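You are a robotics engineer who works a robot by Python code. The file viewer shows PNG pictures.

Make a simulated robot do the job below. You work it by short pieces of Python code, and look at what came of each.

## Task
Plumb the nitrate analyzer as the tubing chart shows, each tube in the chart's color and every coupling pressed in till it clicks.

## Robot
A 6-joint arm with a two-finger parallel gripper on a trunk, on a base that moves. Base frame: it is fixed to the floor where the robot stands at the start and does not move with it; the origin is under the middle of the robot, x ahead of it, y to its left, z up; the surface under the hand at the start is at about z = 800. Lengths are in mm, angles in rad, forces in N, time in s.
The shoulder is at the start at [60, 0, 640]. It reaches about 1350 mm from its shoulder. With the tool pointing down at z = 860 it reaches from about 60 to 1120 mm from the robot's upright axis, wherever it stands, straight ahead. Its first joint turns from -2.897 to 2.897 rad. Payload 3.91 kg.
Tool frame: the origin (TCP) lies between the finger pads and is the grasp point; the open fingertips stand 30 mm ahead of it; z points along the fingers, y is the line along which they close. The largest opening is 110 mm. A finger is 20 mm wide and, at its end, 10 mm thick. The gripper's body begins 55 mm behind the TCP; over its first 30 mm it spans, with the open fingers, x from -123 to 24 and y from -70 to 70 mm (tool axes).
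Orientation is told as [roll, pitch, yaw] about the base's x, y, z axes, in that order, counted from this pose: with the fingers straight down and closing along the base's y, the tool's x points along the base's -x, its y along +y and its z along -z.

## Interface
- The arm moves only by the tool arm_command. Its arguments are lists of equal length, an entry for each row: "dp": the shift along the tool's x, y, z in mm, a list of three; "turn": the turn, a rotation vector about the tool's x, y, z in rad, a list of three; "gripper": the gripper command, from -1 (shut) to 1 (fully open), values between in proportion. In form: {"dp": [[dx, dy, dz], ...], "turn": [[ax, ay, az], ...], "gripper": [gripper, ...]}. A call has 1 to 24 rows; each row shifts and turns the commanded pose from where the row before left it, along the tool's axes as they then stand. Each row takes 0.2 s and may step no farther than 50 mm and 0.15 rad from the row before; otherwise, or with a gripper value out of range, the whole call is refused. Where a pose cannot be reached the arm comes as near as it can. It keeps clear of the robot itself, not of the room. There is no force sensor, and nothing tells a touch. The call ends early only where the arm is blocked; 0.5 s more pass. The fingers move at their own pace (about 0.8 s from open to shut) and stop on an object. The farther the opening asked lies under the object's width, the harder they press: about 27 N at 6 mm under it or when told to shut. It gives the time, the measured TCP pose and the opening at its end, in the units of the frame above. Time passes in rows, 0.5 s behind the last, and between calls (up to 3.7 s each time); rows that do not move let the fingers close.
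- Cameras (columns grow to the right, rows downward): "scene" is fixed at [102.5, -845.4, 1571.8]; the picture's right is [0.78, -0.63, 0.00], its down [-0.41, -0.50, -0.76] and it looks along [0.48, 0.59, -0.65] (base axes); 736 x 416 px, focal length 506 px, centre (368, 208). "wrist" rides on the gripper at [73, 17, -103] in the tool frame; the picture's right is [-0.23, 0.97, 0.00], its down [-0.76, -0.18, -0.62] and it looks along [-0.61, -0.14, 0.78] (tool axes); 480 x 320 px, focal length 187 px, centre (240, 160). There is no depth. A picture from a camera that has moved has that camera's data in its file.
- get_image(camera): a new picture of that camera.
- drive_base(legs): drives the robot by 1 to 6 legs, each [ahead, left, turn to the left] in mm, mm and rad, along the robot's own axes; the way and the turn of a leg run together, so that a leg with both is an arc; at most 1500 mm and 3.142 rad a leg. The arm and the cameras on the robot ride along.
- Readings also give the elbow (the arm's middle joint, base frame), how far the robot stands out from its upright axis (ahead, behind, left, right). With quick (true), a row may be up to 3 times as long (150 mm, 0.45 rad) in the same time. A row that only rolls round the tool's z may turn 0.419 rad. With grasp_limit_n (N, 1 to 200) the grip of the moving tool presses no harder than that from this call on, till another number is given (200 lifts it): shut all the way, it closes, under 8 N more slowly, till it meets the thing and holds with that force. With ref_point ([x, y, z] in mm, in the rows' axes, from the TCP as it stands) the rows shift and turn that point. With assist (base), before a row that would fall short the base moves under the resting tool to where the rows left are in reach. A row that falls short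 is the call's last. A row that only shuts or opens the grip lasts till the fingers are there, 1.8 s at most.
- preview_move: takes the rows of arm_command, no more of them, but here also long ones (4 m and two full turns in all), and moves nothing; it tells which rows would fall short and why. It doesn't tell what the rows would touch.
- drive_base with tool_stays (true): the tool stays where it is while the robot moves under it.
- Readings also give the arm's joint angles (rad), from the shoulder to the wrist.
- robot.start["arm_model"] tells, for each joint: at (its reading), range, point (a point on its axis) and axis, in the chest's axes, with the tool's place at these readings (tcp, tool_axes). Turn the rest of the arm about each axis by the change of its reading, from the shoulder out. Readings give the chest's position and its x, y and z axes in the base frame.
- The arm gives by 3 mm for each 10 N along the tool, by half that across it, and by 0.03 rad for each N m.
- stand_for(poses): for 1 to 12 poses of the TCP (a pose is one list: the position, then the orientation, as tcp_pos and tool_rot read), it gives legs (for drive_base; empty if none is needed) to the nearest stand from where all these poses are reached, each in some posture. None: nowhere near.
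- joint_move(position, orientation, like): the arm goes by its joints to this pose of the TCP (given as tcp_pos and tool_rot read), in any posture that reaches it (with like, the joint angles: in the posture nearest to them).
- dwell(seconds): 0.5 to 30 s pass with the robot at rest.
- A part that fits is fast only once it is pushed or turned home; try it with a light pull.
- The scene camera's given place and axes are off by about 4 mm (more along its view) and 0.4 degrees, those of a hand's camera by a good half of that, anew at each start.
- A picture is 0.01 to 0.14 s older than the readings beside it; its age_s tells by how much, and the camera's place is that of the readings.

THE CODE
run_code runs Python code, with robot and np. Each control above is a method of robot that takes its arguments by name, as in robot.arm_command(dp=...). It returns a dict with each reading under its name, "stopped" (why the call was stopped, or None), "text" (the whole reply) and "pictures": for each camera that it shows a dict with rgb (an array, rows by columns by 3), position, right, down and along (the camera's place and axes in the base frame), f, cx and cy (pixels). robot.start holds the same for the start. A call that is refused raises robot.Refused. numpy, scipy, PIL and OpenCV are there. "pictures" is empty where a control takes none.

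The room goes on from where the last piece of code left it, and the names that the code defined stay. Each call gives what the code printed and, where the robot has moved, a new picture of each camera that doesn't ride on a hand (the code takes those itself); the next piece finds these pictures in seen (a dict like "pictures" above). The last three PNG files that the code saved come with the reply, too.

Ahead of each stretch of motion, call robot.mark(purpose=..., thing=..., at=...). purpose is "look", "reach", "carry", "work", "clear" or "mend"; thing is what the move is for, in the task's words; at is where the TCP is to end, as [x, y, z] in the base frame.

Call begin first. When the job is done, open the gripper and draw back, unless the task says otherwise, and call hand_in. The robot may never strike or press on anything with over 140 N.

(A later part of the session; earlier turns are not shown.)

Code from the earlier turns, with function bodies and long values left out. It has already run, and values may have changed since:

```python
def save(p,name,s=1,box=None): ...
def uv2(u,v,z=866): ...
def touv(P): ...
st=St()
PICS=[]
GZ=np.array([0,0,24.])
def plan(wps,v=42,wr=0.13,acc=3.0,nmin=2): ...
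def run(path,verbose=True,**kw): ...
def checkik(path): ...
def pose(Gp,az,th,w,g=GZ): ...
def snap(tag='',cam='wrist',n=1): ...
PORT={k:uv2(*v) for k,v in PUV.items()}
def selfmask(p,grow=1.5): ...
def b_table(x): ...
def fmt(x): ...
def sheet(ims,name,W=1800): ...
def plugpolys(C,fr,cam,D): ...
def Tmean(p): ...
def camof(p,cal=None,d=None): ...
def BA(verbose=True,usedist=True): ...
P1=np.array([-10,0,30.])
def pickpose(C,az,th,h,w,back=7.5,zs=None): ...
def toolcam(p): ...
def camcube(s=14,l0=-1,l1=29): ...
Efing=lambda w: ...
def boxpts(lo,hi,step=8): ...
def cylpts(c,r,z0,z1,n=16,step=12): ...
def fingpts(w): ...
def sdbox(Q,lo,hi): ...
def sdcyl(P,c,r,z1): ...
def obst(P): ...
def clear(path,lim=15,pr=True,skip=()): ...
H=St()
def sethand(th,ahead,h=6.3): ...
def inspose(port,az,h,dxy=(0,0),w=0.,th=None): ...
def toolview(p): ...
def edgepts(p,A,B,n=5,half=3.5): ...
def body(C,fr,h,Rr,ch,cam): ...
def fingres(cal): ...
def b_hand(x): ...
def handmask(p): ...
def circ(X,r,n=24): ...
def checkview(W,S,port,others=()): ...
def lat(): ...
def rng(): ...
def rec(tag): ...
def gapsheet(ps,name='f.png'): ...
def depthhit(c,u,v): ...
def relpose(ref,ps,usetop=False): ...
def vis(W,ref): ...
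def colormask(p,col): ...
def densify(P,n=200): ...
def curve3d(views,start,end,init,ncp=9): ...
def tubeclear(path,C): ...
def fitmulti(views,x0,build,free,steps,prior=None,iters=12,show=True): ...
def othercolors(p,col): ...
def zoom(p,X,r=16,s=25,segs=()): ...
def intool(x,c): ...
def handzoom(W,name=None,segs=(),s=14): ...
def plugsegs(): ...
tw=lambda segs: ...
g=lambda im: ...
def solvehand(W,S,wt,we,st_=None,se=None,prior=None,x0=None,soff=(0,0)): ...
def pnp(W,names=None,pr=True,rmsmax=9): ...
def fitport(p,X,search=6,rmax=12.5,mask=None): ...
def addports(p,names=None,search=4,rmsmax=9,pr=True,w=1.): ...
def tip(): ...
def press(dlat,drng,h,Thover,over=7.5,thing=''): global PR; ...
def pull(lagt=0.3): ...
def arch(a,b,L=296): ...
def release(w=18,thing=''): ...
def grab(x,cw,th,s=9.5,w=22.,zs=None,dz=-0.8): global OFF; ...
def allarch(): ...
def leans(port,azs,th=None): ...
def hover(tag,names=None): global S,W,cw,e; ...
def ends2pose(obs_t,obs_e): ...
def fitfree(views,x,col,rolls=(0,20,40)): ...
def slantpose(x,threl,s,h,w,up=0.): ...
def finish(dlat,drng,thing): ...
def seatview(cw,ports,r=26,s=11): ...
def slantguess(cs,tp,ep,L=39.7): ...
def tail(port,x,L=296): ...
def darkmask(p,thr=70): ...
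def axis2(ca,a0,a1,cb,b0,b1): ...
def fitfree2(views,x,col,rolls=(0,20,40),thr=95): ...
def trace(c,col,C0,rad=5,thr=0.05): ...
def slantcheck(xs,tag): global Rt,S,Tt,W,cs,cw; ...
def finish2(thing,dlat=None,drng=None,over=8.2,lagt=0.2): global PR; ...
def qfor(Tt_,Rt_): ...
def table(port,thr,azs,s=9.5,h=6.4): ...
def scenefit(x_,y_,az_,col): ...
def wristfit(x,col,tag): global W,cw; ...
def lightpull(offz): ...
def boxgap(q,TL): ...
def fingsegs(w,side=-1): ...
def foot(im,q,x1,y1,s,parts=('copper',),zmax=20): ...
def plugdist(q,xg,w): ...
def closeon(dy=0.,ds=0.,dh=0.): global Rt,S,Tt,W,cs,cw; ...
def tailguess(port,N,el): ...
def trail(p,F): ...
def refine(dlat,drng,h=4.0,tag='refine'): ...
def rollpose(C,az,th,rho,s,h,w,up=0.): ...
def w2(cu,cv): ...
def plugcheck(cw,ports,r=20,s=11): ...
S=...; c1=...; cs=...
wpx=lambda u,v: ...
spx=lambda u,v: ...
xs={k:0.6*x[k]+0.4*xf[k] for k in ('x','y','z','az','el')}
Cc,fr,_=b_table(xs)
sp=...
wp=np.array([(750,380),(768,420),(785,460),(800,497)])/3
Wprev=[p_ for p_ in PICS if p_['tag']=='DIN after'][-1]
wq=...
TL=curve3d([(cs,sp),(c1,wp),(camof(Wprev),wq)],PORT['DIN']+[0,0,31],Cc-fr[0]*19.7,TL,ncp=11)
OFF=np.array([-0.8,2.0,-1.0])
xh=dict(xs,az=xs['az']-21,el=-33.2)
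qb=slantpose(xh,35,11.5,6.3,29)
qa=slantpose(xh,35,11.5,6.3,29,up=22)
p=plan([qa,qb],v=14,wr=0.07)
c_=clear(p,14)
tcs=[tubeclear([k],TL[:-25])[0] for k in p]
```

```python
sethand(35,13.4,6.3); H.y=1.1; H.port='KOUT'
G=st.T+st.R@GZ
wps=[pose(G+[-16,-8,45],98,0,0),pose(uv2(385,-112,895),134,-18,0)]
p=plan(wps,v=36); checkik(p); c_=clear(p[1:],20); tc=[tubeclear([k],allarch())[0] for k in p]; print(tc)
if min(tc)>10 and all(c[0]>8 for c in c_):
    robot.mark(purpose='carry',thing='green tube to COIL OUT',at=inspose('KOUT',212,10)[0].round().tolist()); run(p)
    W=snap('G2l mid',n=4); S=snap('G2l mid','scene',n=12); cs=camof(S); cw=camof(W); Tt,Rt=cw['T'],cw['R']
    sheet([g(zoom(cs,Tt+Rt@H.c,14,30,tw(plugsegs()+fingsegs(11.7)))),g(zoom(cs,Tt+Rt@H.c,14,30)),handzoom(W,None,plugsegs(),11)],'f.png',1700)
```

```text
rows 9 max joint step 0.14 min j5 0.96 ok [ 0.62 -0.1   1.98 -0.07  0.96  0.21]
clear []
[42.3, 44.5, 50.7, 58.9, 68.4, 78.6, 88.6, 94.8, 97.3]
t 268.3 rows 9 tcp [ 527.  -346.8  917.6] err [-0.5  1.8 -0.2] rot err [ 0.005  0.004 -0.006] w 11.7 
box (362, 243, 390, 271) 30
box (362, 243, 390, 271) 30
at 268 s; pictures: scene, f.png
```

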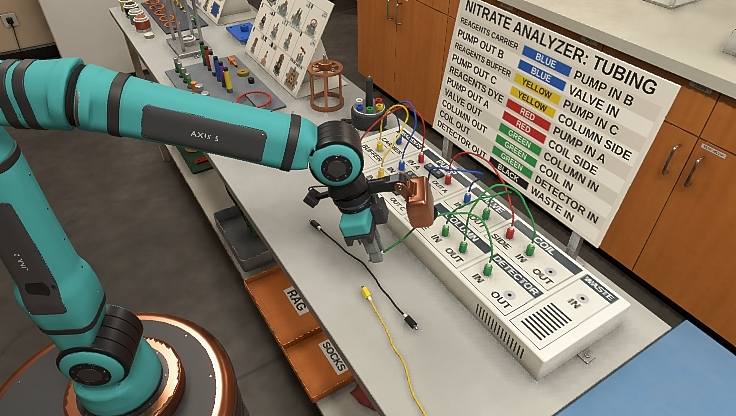

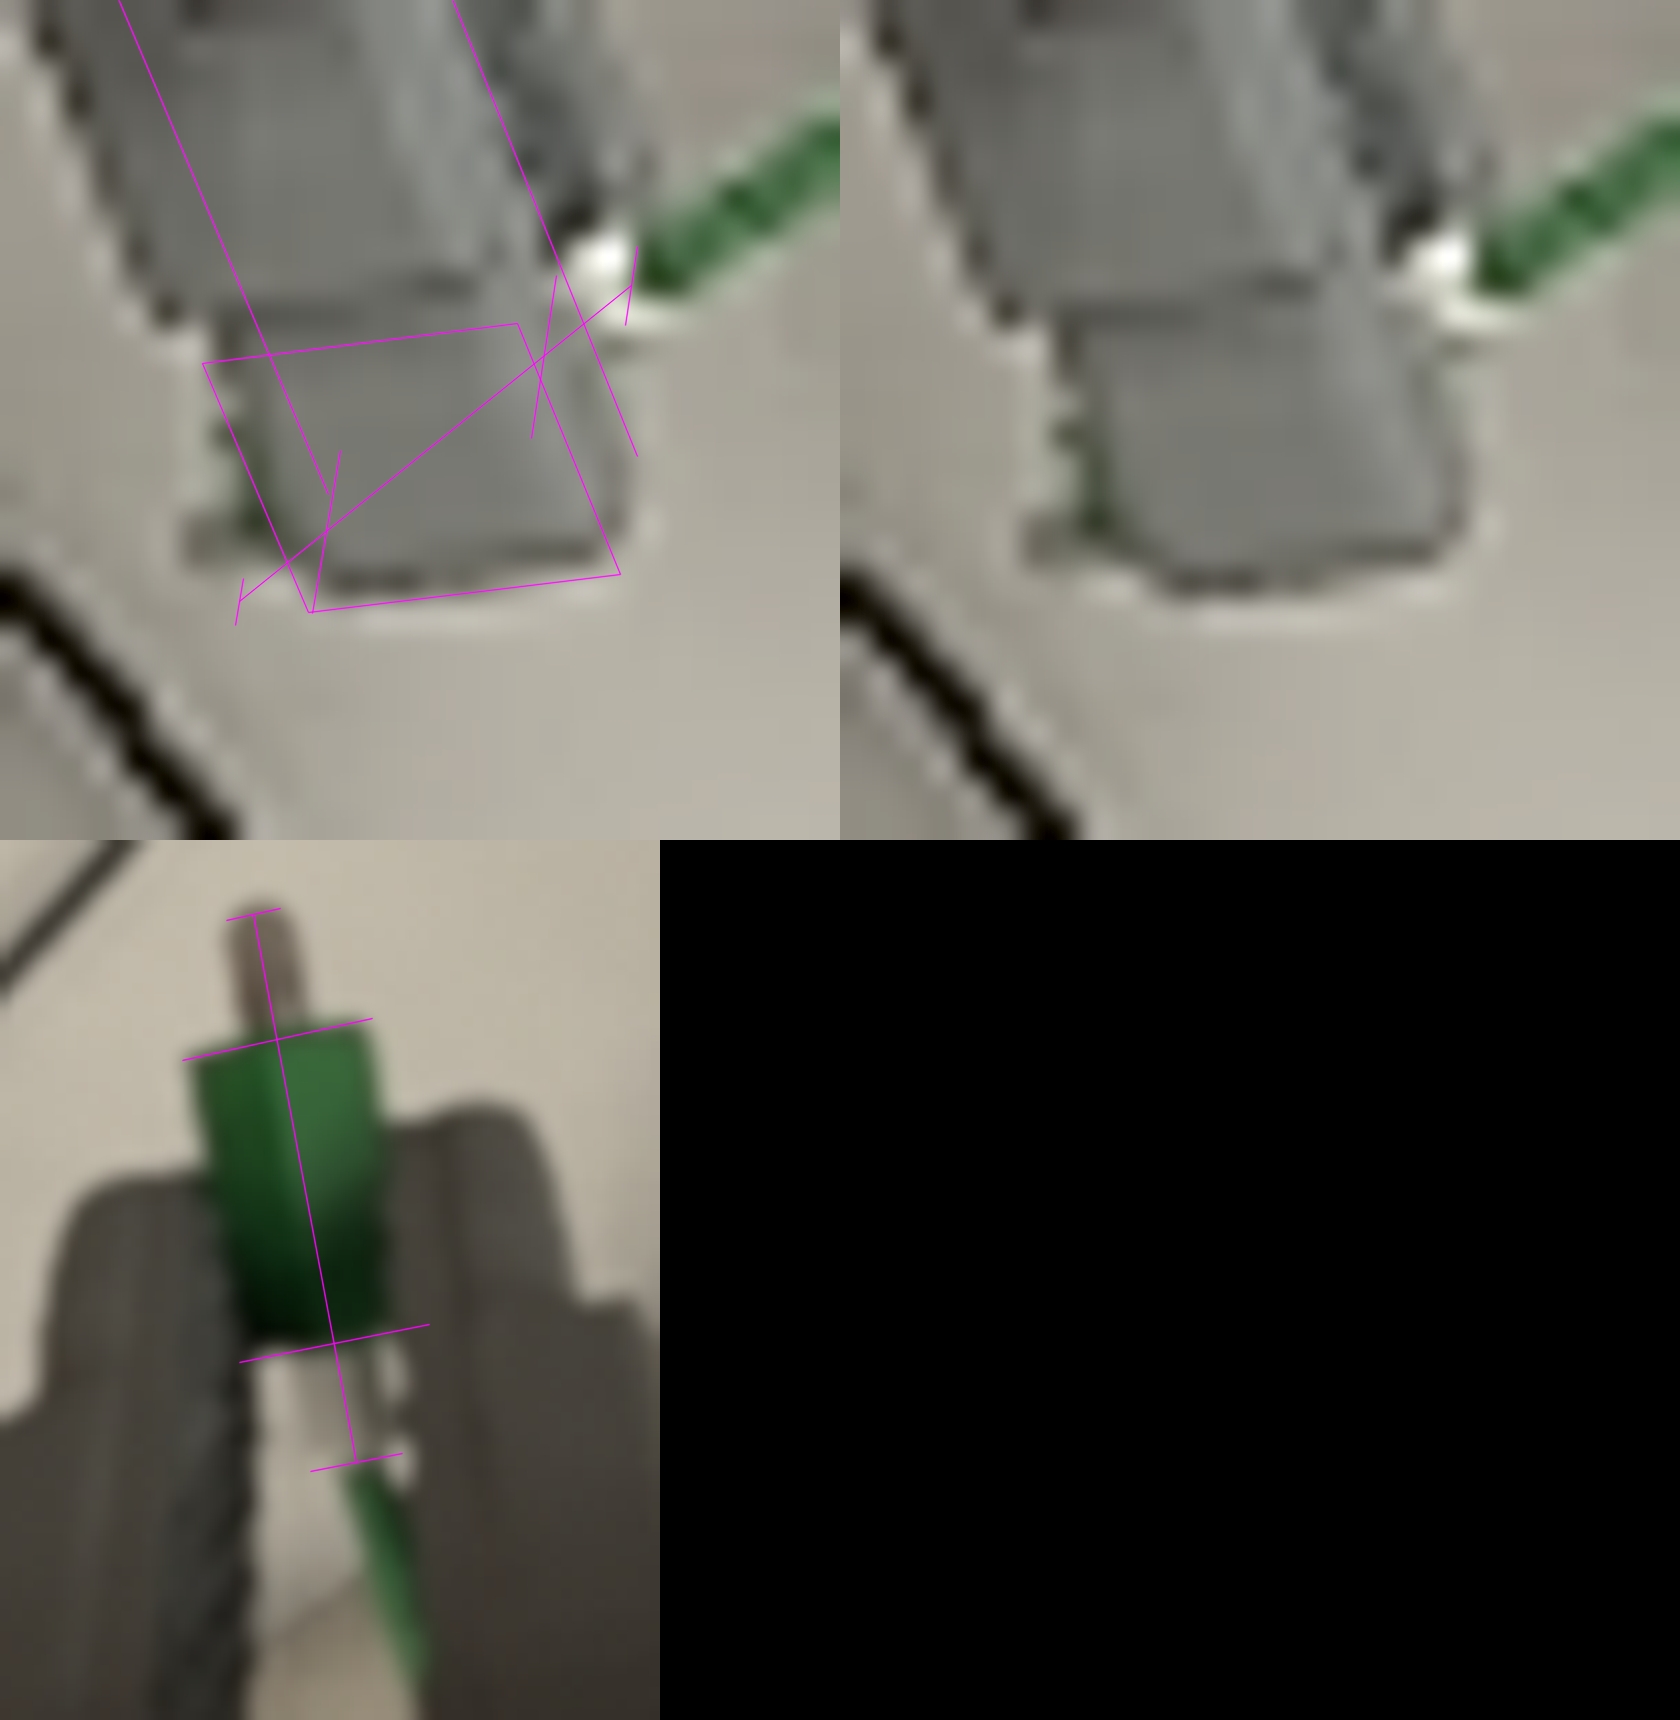

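```python
z_=solvehand(W,S,np.array([212+259/11,92+66/11]),np.array([212+360/11,92+622/11]),np.array([362+186/30,243+549/30]),np.array([362+642/30,243+278/30]),soff=(-0.1,-0.25))
sethand(z_[2],z_[0],z_[1]); H.y=1.2
sheet([g(zoom(cs,Tt+Rt@H.c,14,30,tw(plugsegs())+circ(Tt+Rt@(H.c+11*H.a),0.1))),handzoom(W,None,plugsegs(),11)],'f.png',1700)
Hs=dict(vars(H))
for d_ in (0,2): table('KOUT',z_[2]+d_,[240,245,248,251,254],s=z_[0],h=z_[1])
for k,v in Hs.items():
    if not k.startswith('_'): setattr(H,k,v)
```

```text
s,h,th,y,yaw [13.96  5.99 27.45  0.45  1.08] sd [0.19 0.6  1.53 0.14 0.46] res [-0.7 -0.5 -0.3  0.6  1.   0.1  0.5 -0.1  0.3  0.3]
box (361, 243, 389, 271) 30
KOUT 27.44813510039352 240: j1.78/1.0 cam-ana 1 t45 | 245: j1.86/1.0 cam-ana 3 t47 | 248: j1.91/1.0 cam-ana 5 t48 | 251: j1.96/1.0 cam-ana 8 t48 | 254: j2.00/1.0 cam-ana 10 t49
KOUT 29.44813510039352 240: j1.77/1.0 cam-ana 6 t45 | 245: j1.85/1.0 cam-ana 8 t47 | 248: j1.90/1.0 cam-ana 10 t48 | 251: j1.94/0.9 cam-ana 11 t48 | 254: j1.99/0.9 cam-ana 14 t49
at 268 s; pictures: f.png
```

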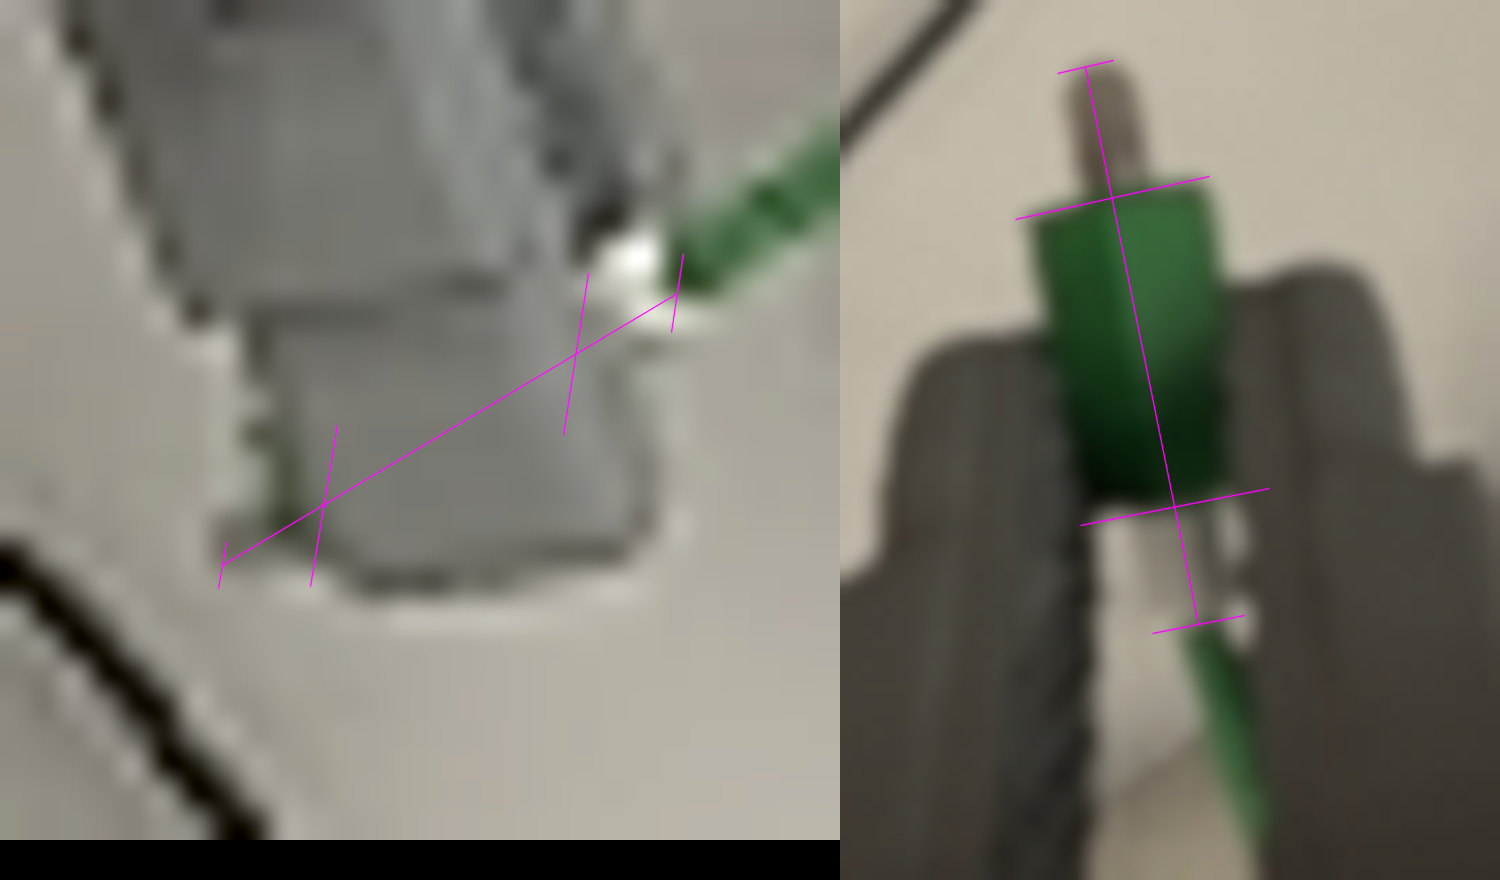

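```python
import inspect
print(OFF, st.T, st.q.round(2), touv(st.T+st.R@GZ))
```

```text
[-0.8  2.  -1. ] [ 527.483 -348.593  917.825] [ 0.62 -0.11  0.    1.98 -0.07  0.96  0.22] [ 385. -112.]
at 268 s; pictures: none, as the robot has not moved
```

```python
from PIL import Image
S=robot.get_image(camera='scene'); W=robot.get_image(camera='wrist')
def _rgb(r,n): 
    return r['pictures'][n]['rgb'] if 'pictures' in r else r['rgb']
Image.fromarray(np.asarray(_rgb(S,'scene')).astype(np.uint8)).resize((1472,832),Image.LANCZOS).save('s_now.png')
Image.fromarray(np.asarray(_rgb(W,'wrist')).astype(np.uint8)).resize((960,640),Image.LANCZOS).save('w_now.png')
```

```text
at 268 s; pictures: s_now.png, w_now.png
```

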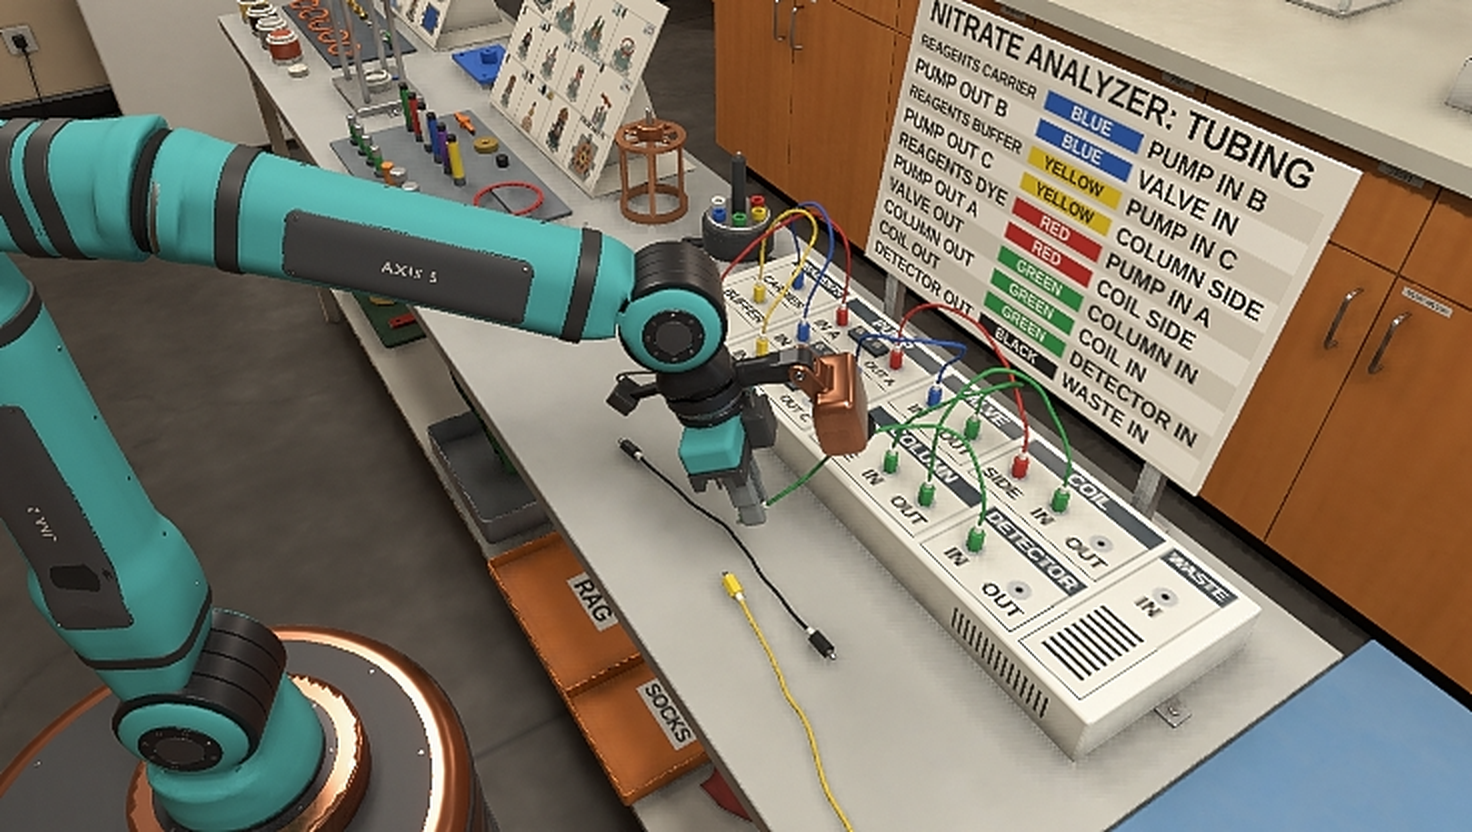

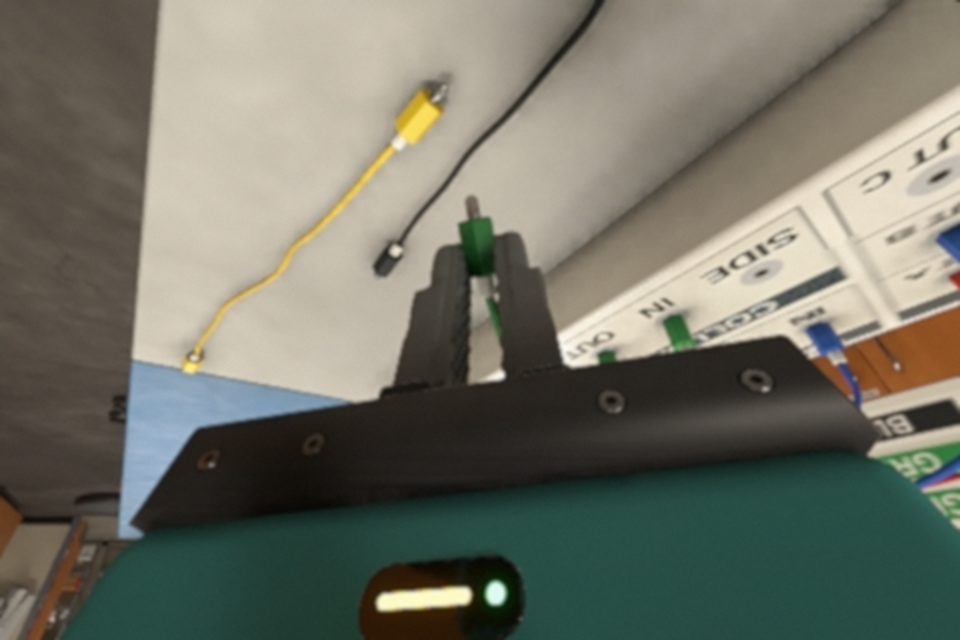

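```python
print(GZ,P1, tip())
for az in (246,248,250,252,254,256):
    q=inspose('KOUT',az,-9); qq=qfor(q[0],q[1]); print(az,qq.round(2),clear([q],30,pr=False,skip=[('fingers','analyzer')])[:3],tubeclear([q],allarch()))
wps=[pose(uv2(530,-80,928),180,-42,0.),pose(uv2(592,50,932),226,-58,0.),inspose('KOUT',250,26),inspose('KOUT',250,10)]
p=plan(wps,v=40); checkik(p); clear(p,30); print(tubeclear(p,allarch()))
for T,R,w in p:
    c=T+R@H.c; print(touv(c).round(), c[2].round(), round(np.linalg.norm(c-(R@H.a)*20-(PORT['DIN']+[0,0,31]))), (R@H.a).round(2))
```

```text
[ 0.  0. 24.] [-10.   0.  30.] [22.899  1.2   40.333]
246 [ 0.87  0.76  0.    0.99  0.99  1.87 -1.95] [(3.6, ('cam', 'analyzer'), 0)] (46.9, 'fingers', 0)
248 [ 0.87  0.77  0.    0.97  0.98  1.91 -1.96] [(4.8, ('cam', 'analyzer'), 0)] (47.5, 'fingers', 0)
250 [ 0.86  0.79  0.    0.94  0.98  1.94 -1.97] [(6.6, ('cam', 'analyzer'), 0)] (48.0, 'fingers', 0)
252 [ 0.86  0.8   0.    0.91  0.97  1.97 -1.98] [(8.5, ('cam', 'analyzer'), 0)] (48.3, 'fingers', 0)
254 [ 0.86  0.82  0.    0.88  0.96  2.   -1.98] [(10.3, ('cam', 'analyzer'), 0), (28.2, ('body', 'chart'), 0)] (48.7, 'fingers', 0)
256 [ 0.85  0.83  0.    0.85  0.95  2.04 -1.99] [(11.9, ('cam', 'analyzer'), 0), (25.5, ('body', 'chart'), 0)] (49.0, 'fingers', 0)
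rows 20 max joint step 0.25 min j5 0.78 ok [ 0.86  0.79  0.91  0.99  1.96 -1.94]
clear [(22.0, ('cam', 'analyzer'), 19), (26.2, ('fingers', 'analyzer'), 19)]
(47.7, 'fingers', 19)
[ 390. -113.] 888.0 188 [-0.49  0.48 -0.73]
[ 404. -111.] 892.0 179 [-0.49  0.43 -0.75]
[ 425. -107.] 897.0 167 [-0.49  0.36 -0.79]
[ 448. -103.] 903.0 157 [-0.48  0.28 -0.83]
[469. -98.] 908.0 148 [-0.46  0.21 -0.86]
[489. -93.] 913.0 142 [-0.43  0.14 -0.89]
[508. -87.] 916.0 138 [-0.4   0.08 -0.91]
[525. -81.] 919.0 136 [-0.36  0.02 -0.93]
[541. -73.] 920.0 132 [-0.32 -0.03 -0.95]
[556. -58.] 921.0 126 [-0.27 -0.07 -0.96]
[568. -40.] 922.0 118 [-0.22 -0.08 -0.97]
[579. -19.] 923.0 111 [-0.17 -0.08 -0.98]
[586.   4.] 923.0 106 [-0.13 -0.08 -0.99]
[590.  28.] 924.0 102 [-0.09 -0.07 -0.99]
[589.  53.] 924.0 99 [-0.05 -0.06 -1.  ]
[584.  82.] 923.0 99 [-0.03 -0.04 -1.  ]
[577. 114.] 920.0 107 [-0.02 -0.03 -1.  ]
[570. 146.] 915.0 122 [-0.   -0.01 -1.  ]
[566. 159.] 901.0 128 [-0. -0. -1.]
[566. 159.] 891.0 126 [-0. -0. -1.]
at 268 s; pictures: none, as the robot has not moved
```

```python
wps=[pose(uv2(525,-75,928),180,-42,0.),pose(uv2(588,50,932),226,-58,0.),inspose('KOUT',251,26,dxy=(0,0)),inspose('KOUT',251,9)]
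p=plan(wps,v=40); checkik(p); clear(p,30)
robot.mark(purpose='carry',thing='green tube coupling to COIL OUT',at=p[-1][0].round().tolist())
run(p); hover('KOUT hover')
Image.fromarray(S['rgb']).resize((1472,832),Image.LANCZOS).save('s_now.png')
```

```text
rows 20 max joint step 0.25 min j5 0.78 ok [ 0.86  0.79  0.9   0.98  1.97 -1.95]
clear [(21.6, ('cam', 'analyzer'), 19), (25.2, ('fingers', 'analyzer'), 19)]
t 272.9 rows 20 tcp [ 772.5 -590.1  910.1] err [0.2 0.2 1.2] rot err [0.001 0.002 0.   ] w 11.8 
pnp ['DOUT', 'WIN'] [-0.7 -0.8 -0.5  0.4  1.   0.6] res [ 0.04  0.03 -0.02 -0.03]
lat -1.88 rng -2.13 z 10.41 off [ 0.4 -0.7  0.4]
tip-port [ 1.09 -2.63 10.41] axis [-0.003  0.001 -1.   ]
at 273 s; pictures: scene, f.png, s_now.png
```

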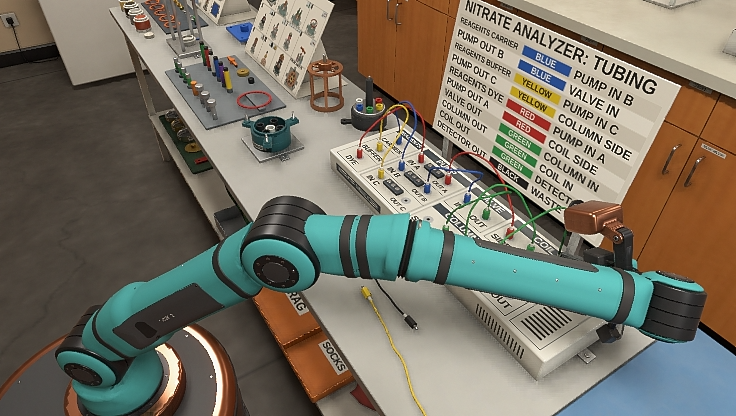

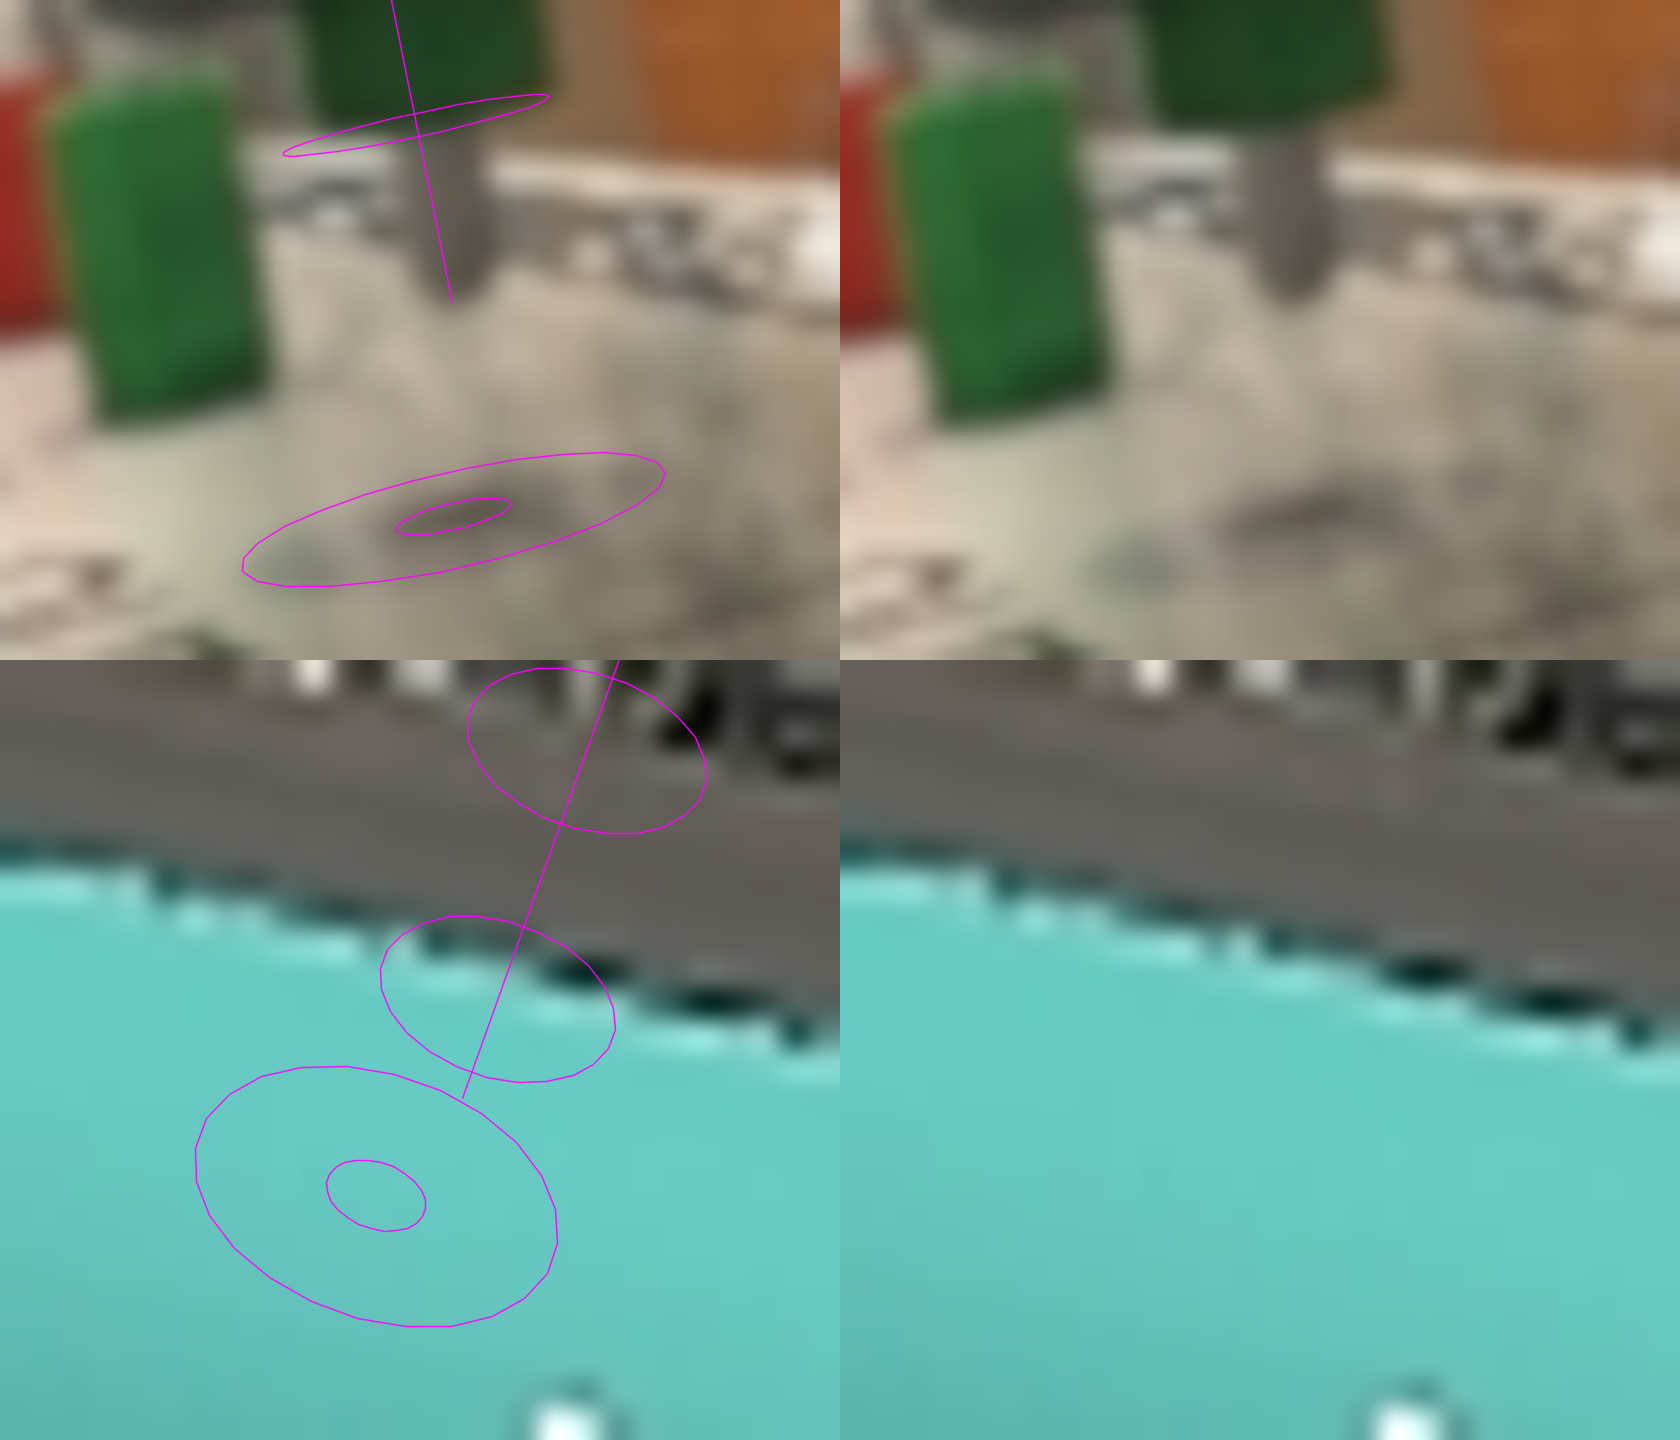

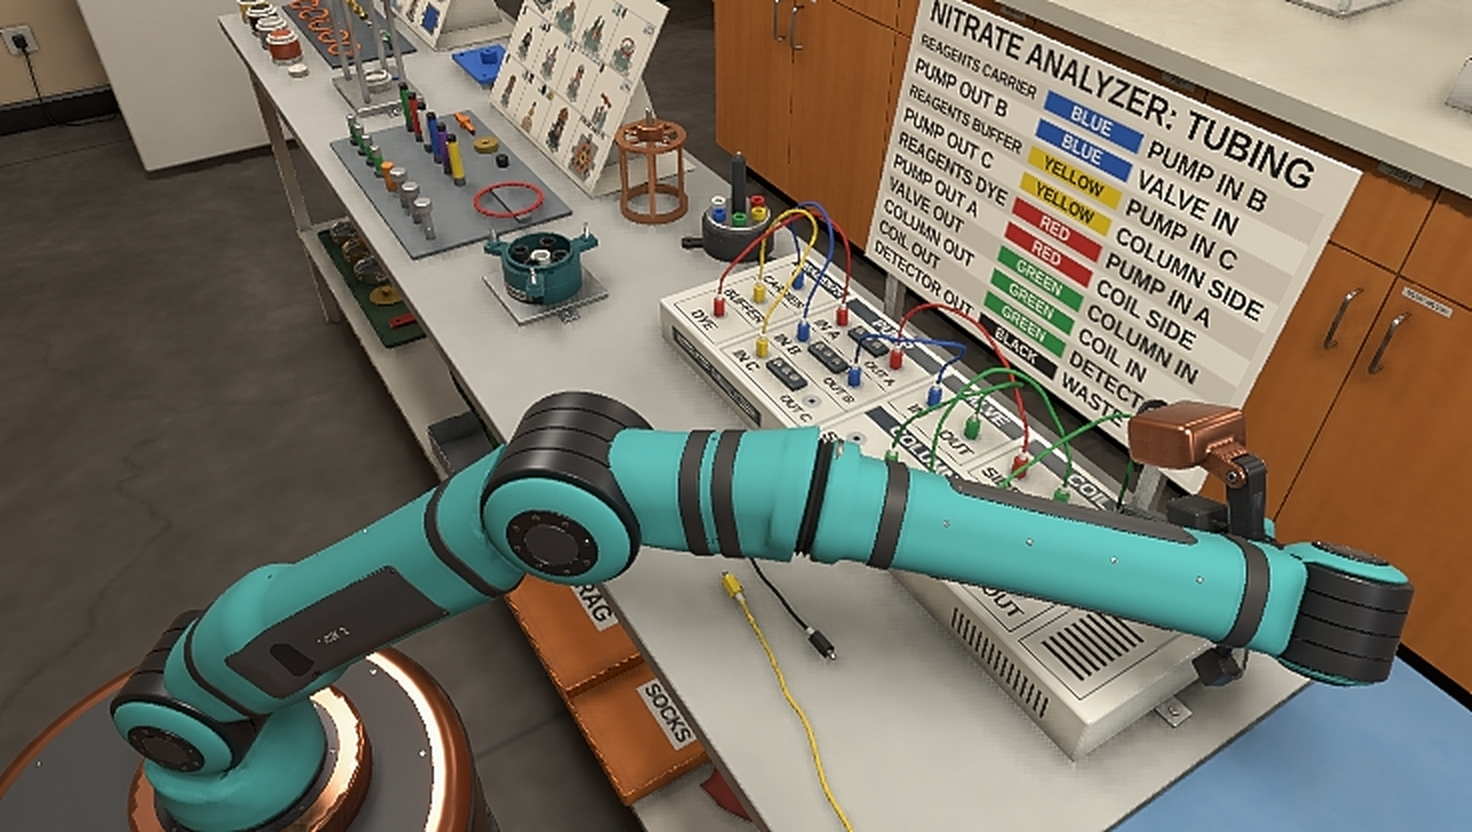

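```python
print([ (i,p_['tag'],p_['cam']) for i,p_ in enumerate(PICS)][-8:])
Wp=[p_ for p_ in PICS if p_['cam']=='wrist'][-2]
sheet([handzoom(Wp,None,plugsegs(),11),handzoom(W,None,plugsegs(),11)],'f.png',1800)
Image.fromarray(W['rgb']).resize((1440,960),Image.LANCZOS).rotate(180).save('w_now.png')
Image.fromarray(S['rgb'][160:300,470:660]).resize((1520,1120),Image.LANCZOS).save('s_now.png')
```

```text
[(195, 'G2l at', 'wrist'), (196, 'G2l at', 'scene'), (197, 'closed', 'wrist'), (198, 'closed', 'scene'), (199, 'G2l mid', 'wrist'), (200, 'G2l mid', 'scene'), (201, 'KOUT hover', 'wrist'), (202, 'KOUT hover', 'scene')]
at 273 s; pictures: f.png, w_now.png, s_now.png
```

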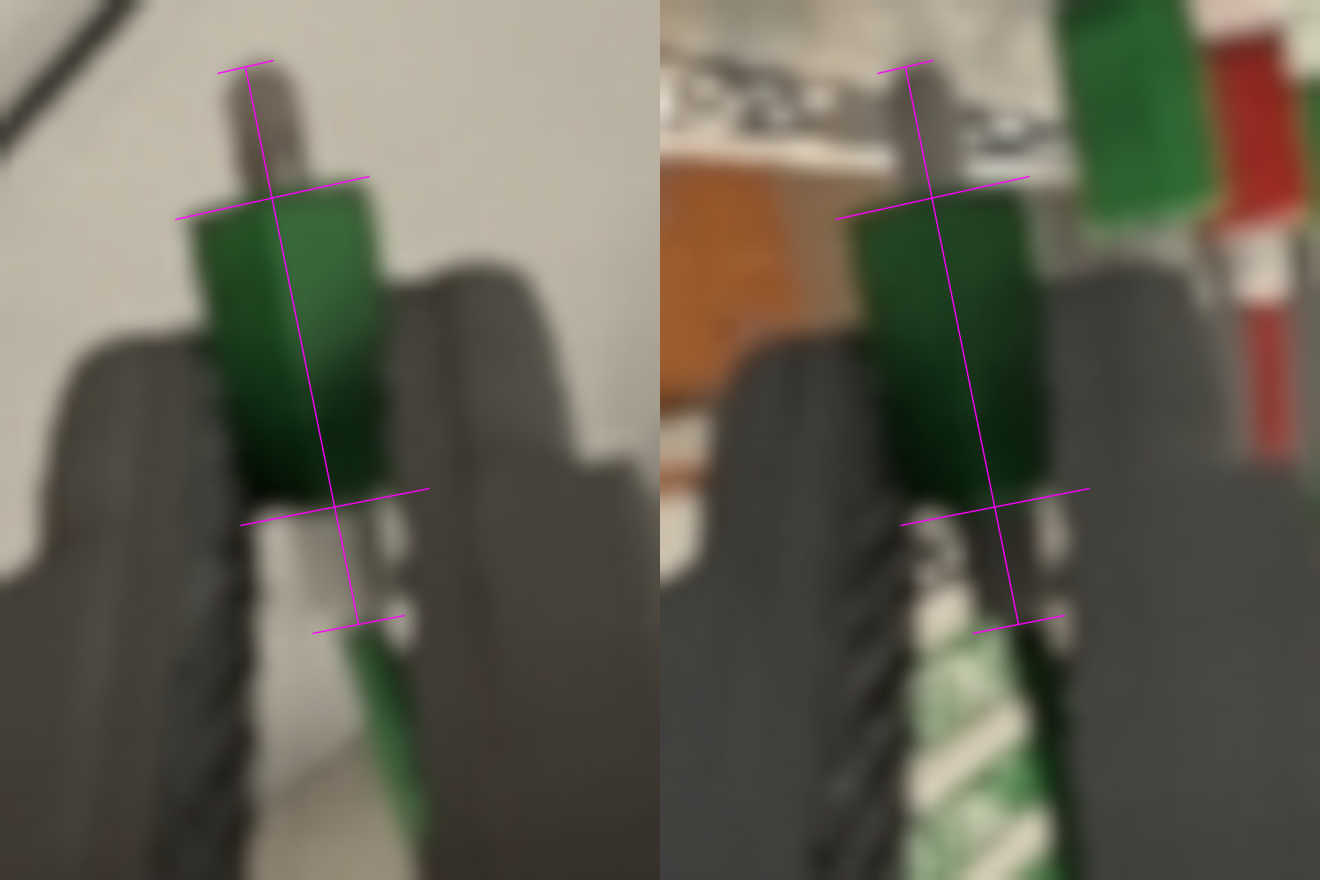

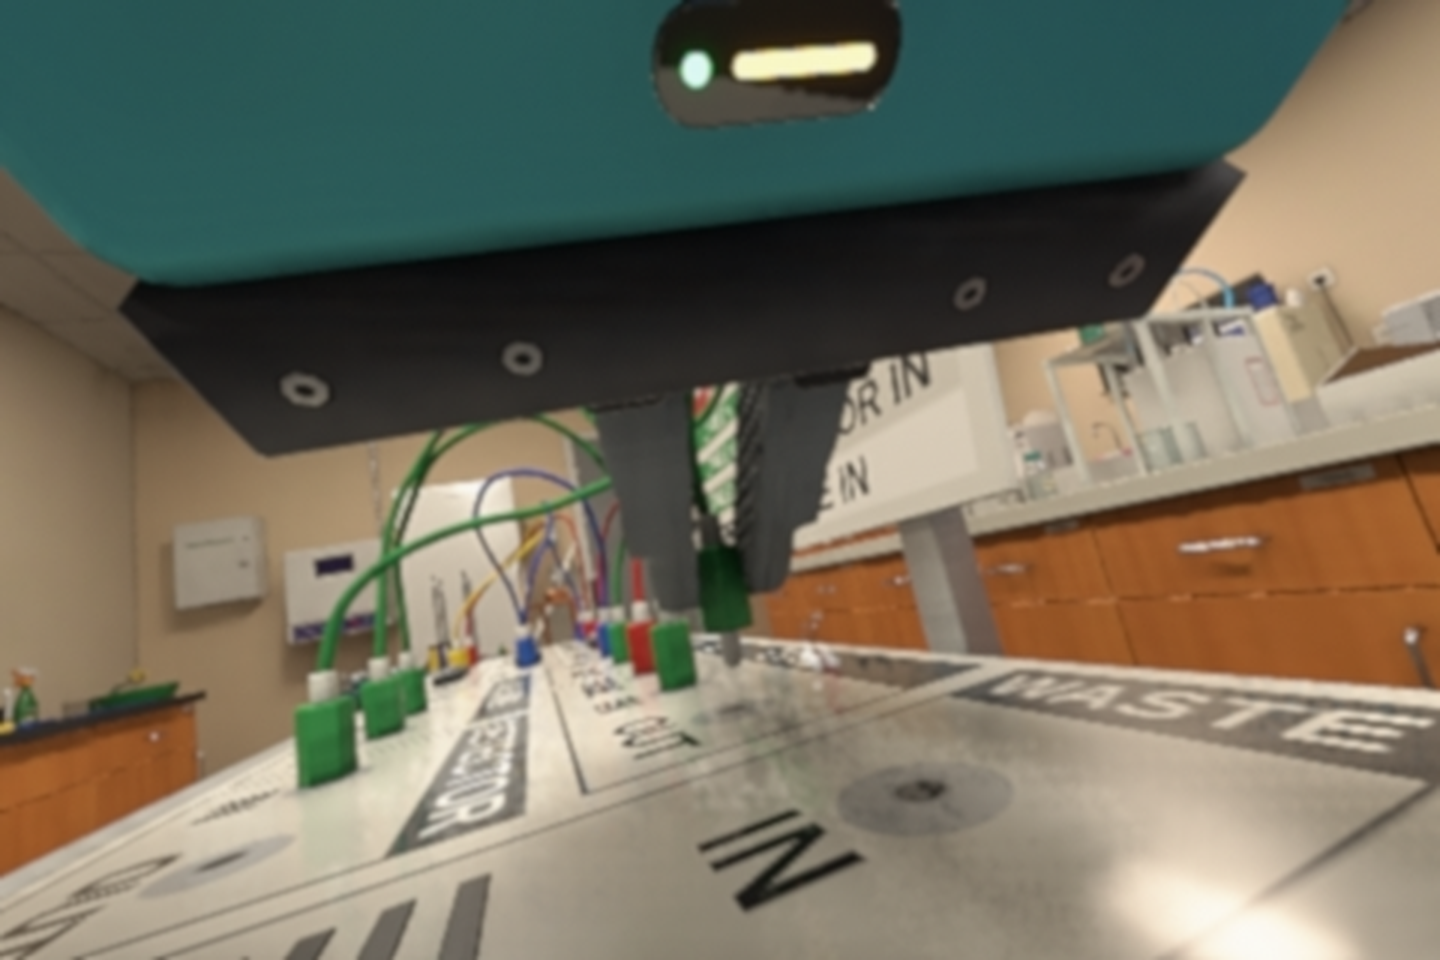

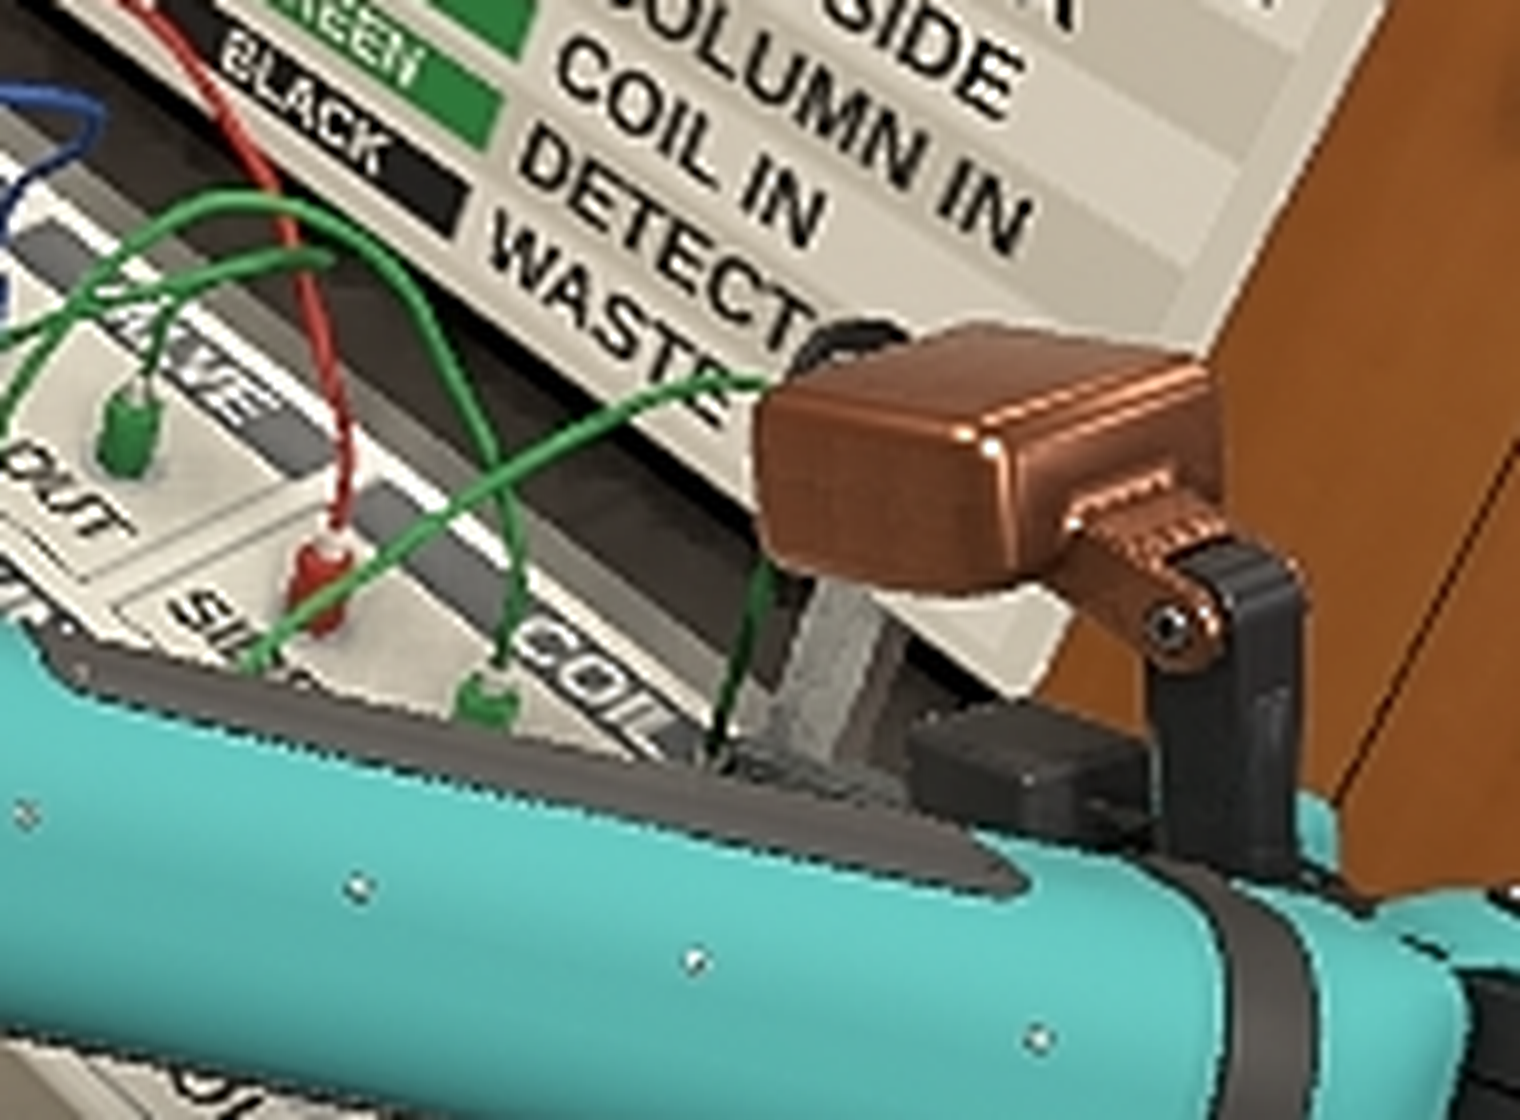

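```python
plugcheck(cw,['KIN','DIN','WIN','DOUT','KOUT','KSIDE'],r=20,s=13)
print(touv(PORT['KOUT']),touv(PORT['KIN']),touv(PORT['WIN']),touv(PORT['DOUT']),touv(PORT['DIN']))
```

```text
KIN 1.10 mm/px; DIN 1.15 mm/px; WIN 0.47 mm/px; DOUT 0.85 mm/px; KOUT 0.82 mm/px; KSIDE 1.39 mm/px; [564.289 157.287] [509.284 157.191] [639.367 157.466] [564.523  52.192] [504.521  52.018]
at 273 s; pictures: f.png
```

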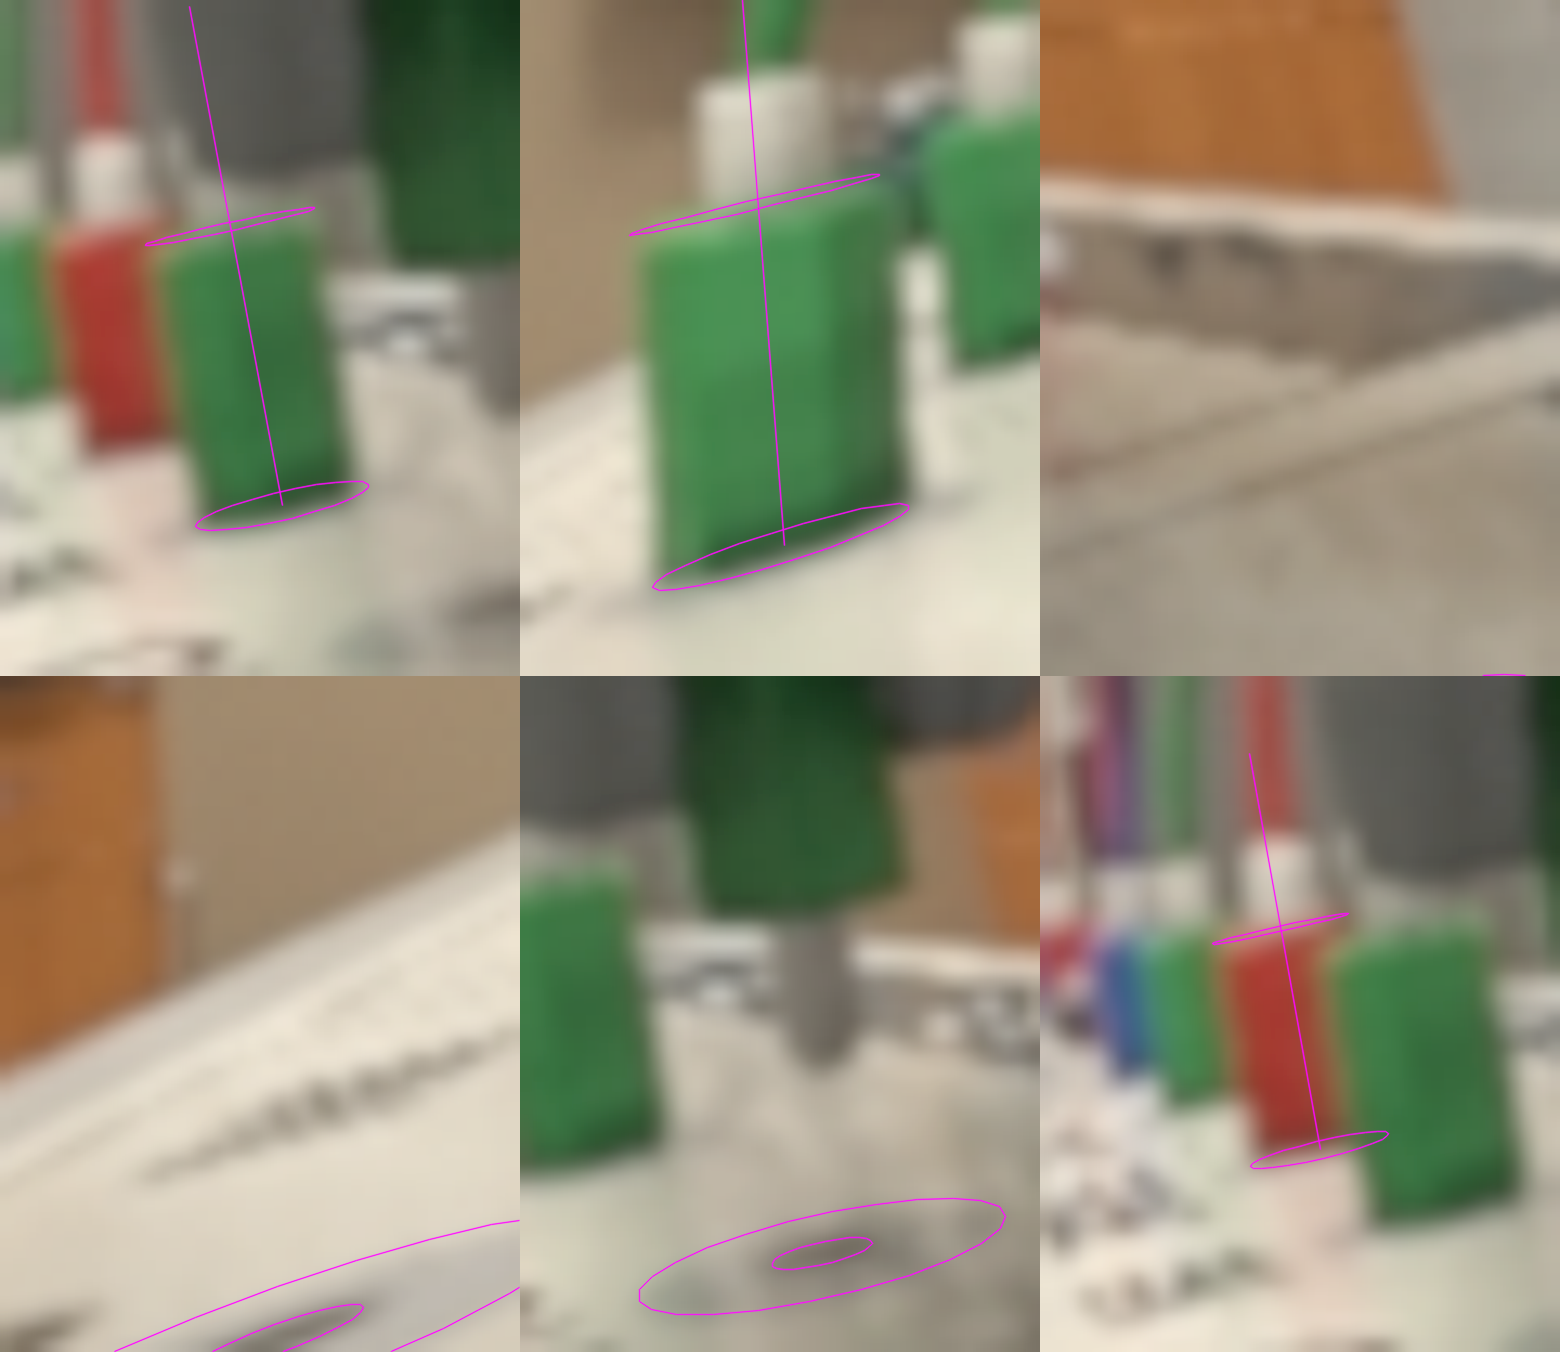

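```python
finish2('green coupling at COIL OUT',lagt=0.4)
```

```text
e lat -1.88 rng -2.13 h 10.41 -> 2.08 2.38 az -109.0
press cmd z 881.8 lag 8.86 lat 0.87 rng -0.75 pitch -0.0053 tip [-1.08  0.6  -8.13] w 11.7
pull cmd z 890.1 lag -0.30 lat 0.63 rng 0.25 pitch 0.0007 tip [-1.02  1.39 -9.07] w 11.7
at 276 s; pictures: scene, f.png
```

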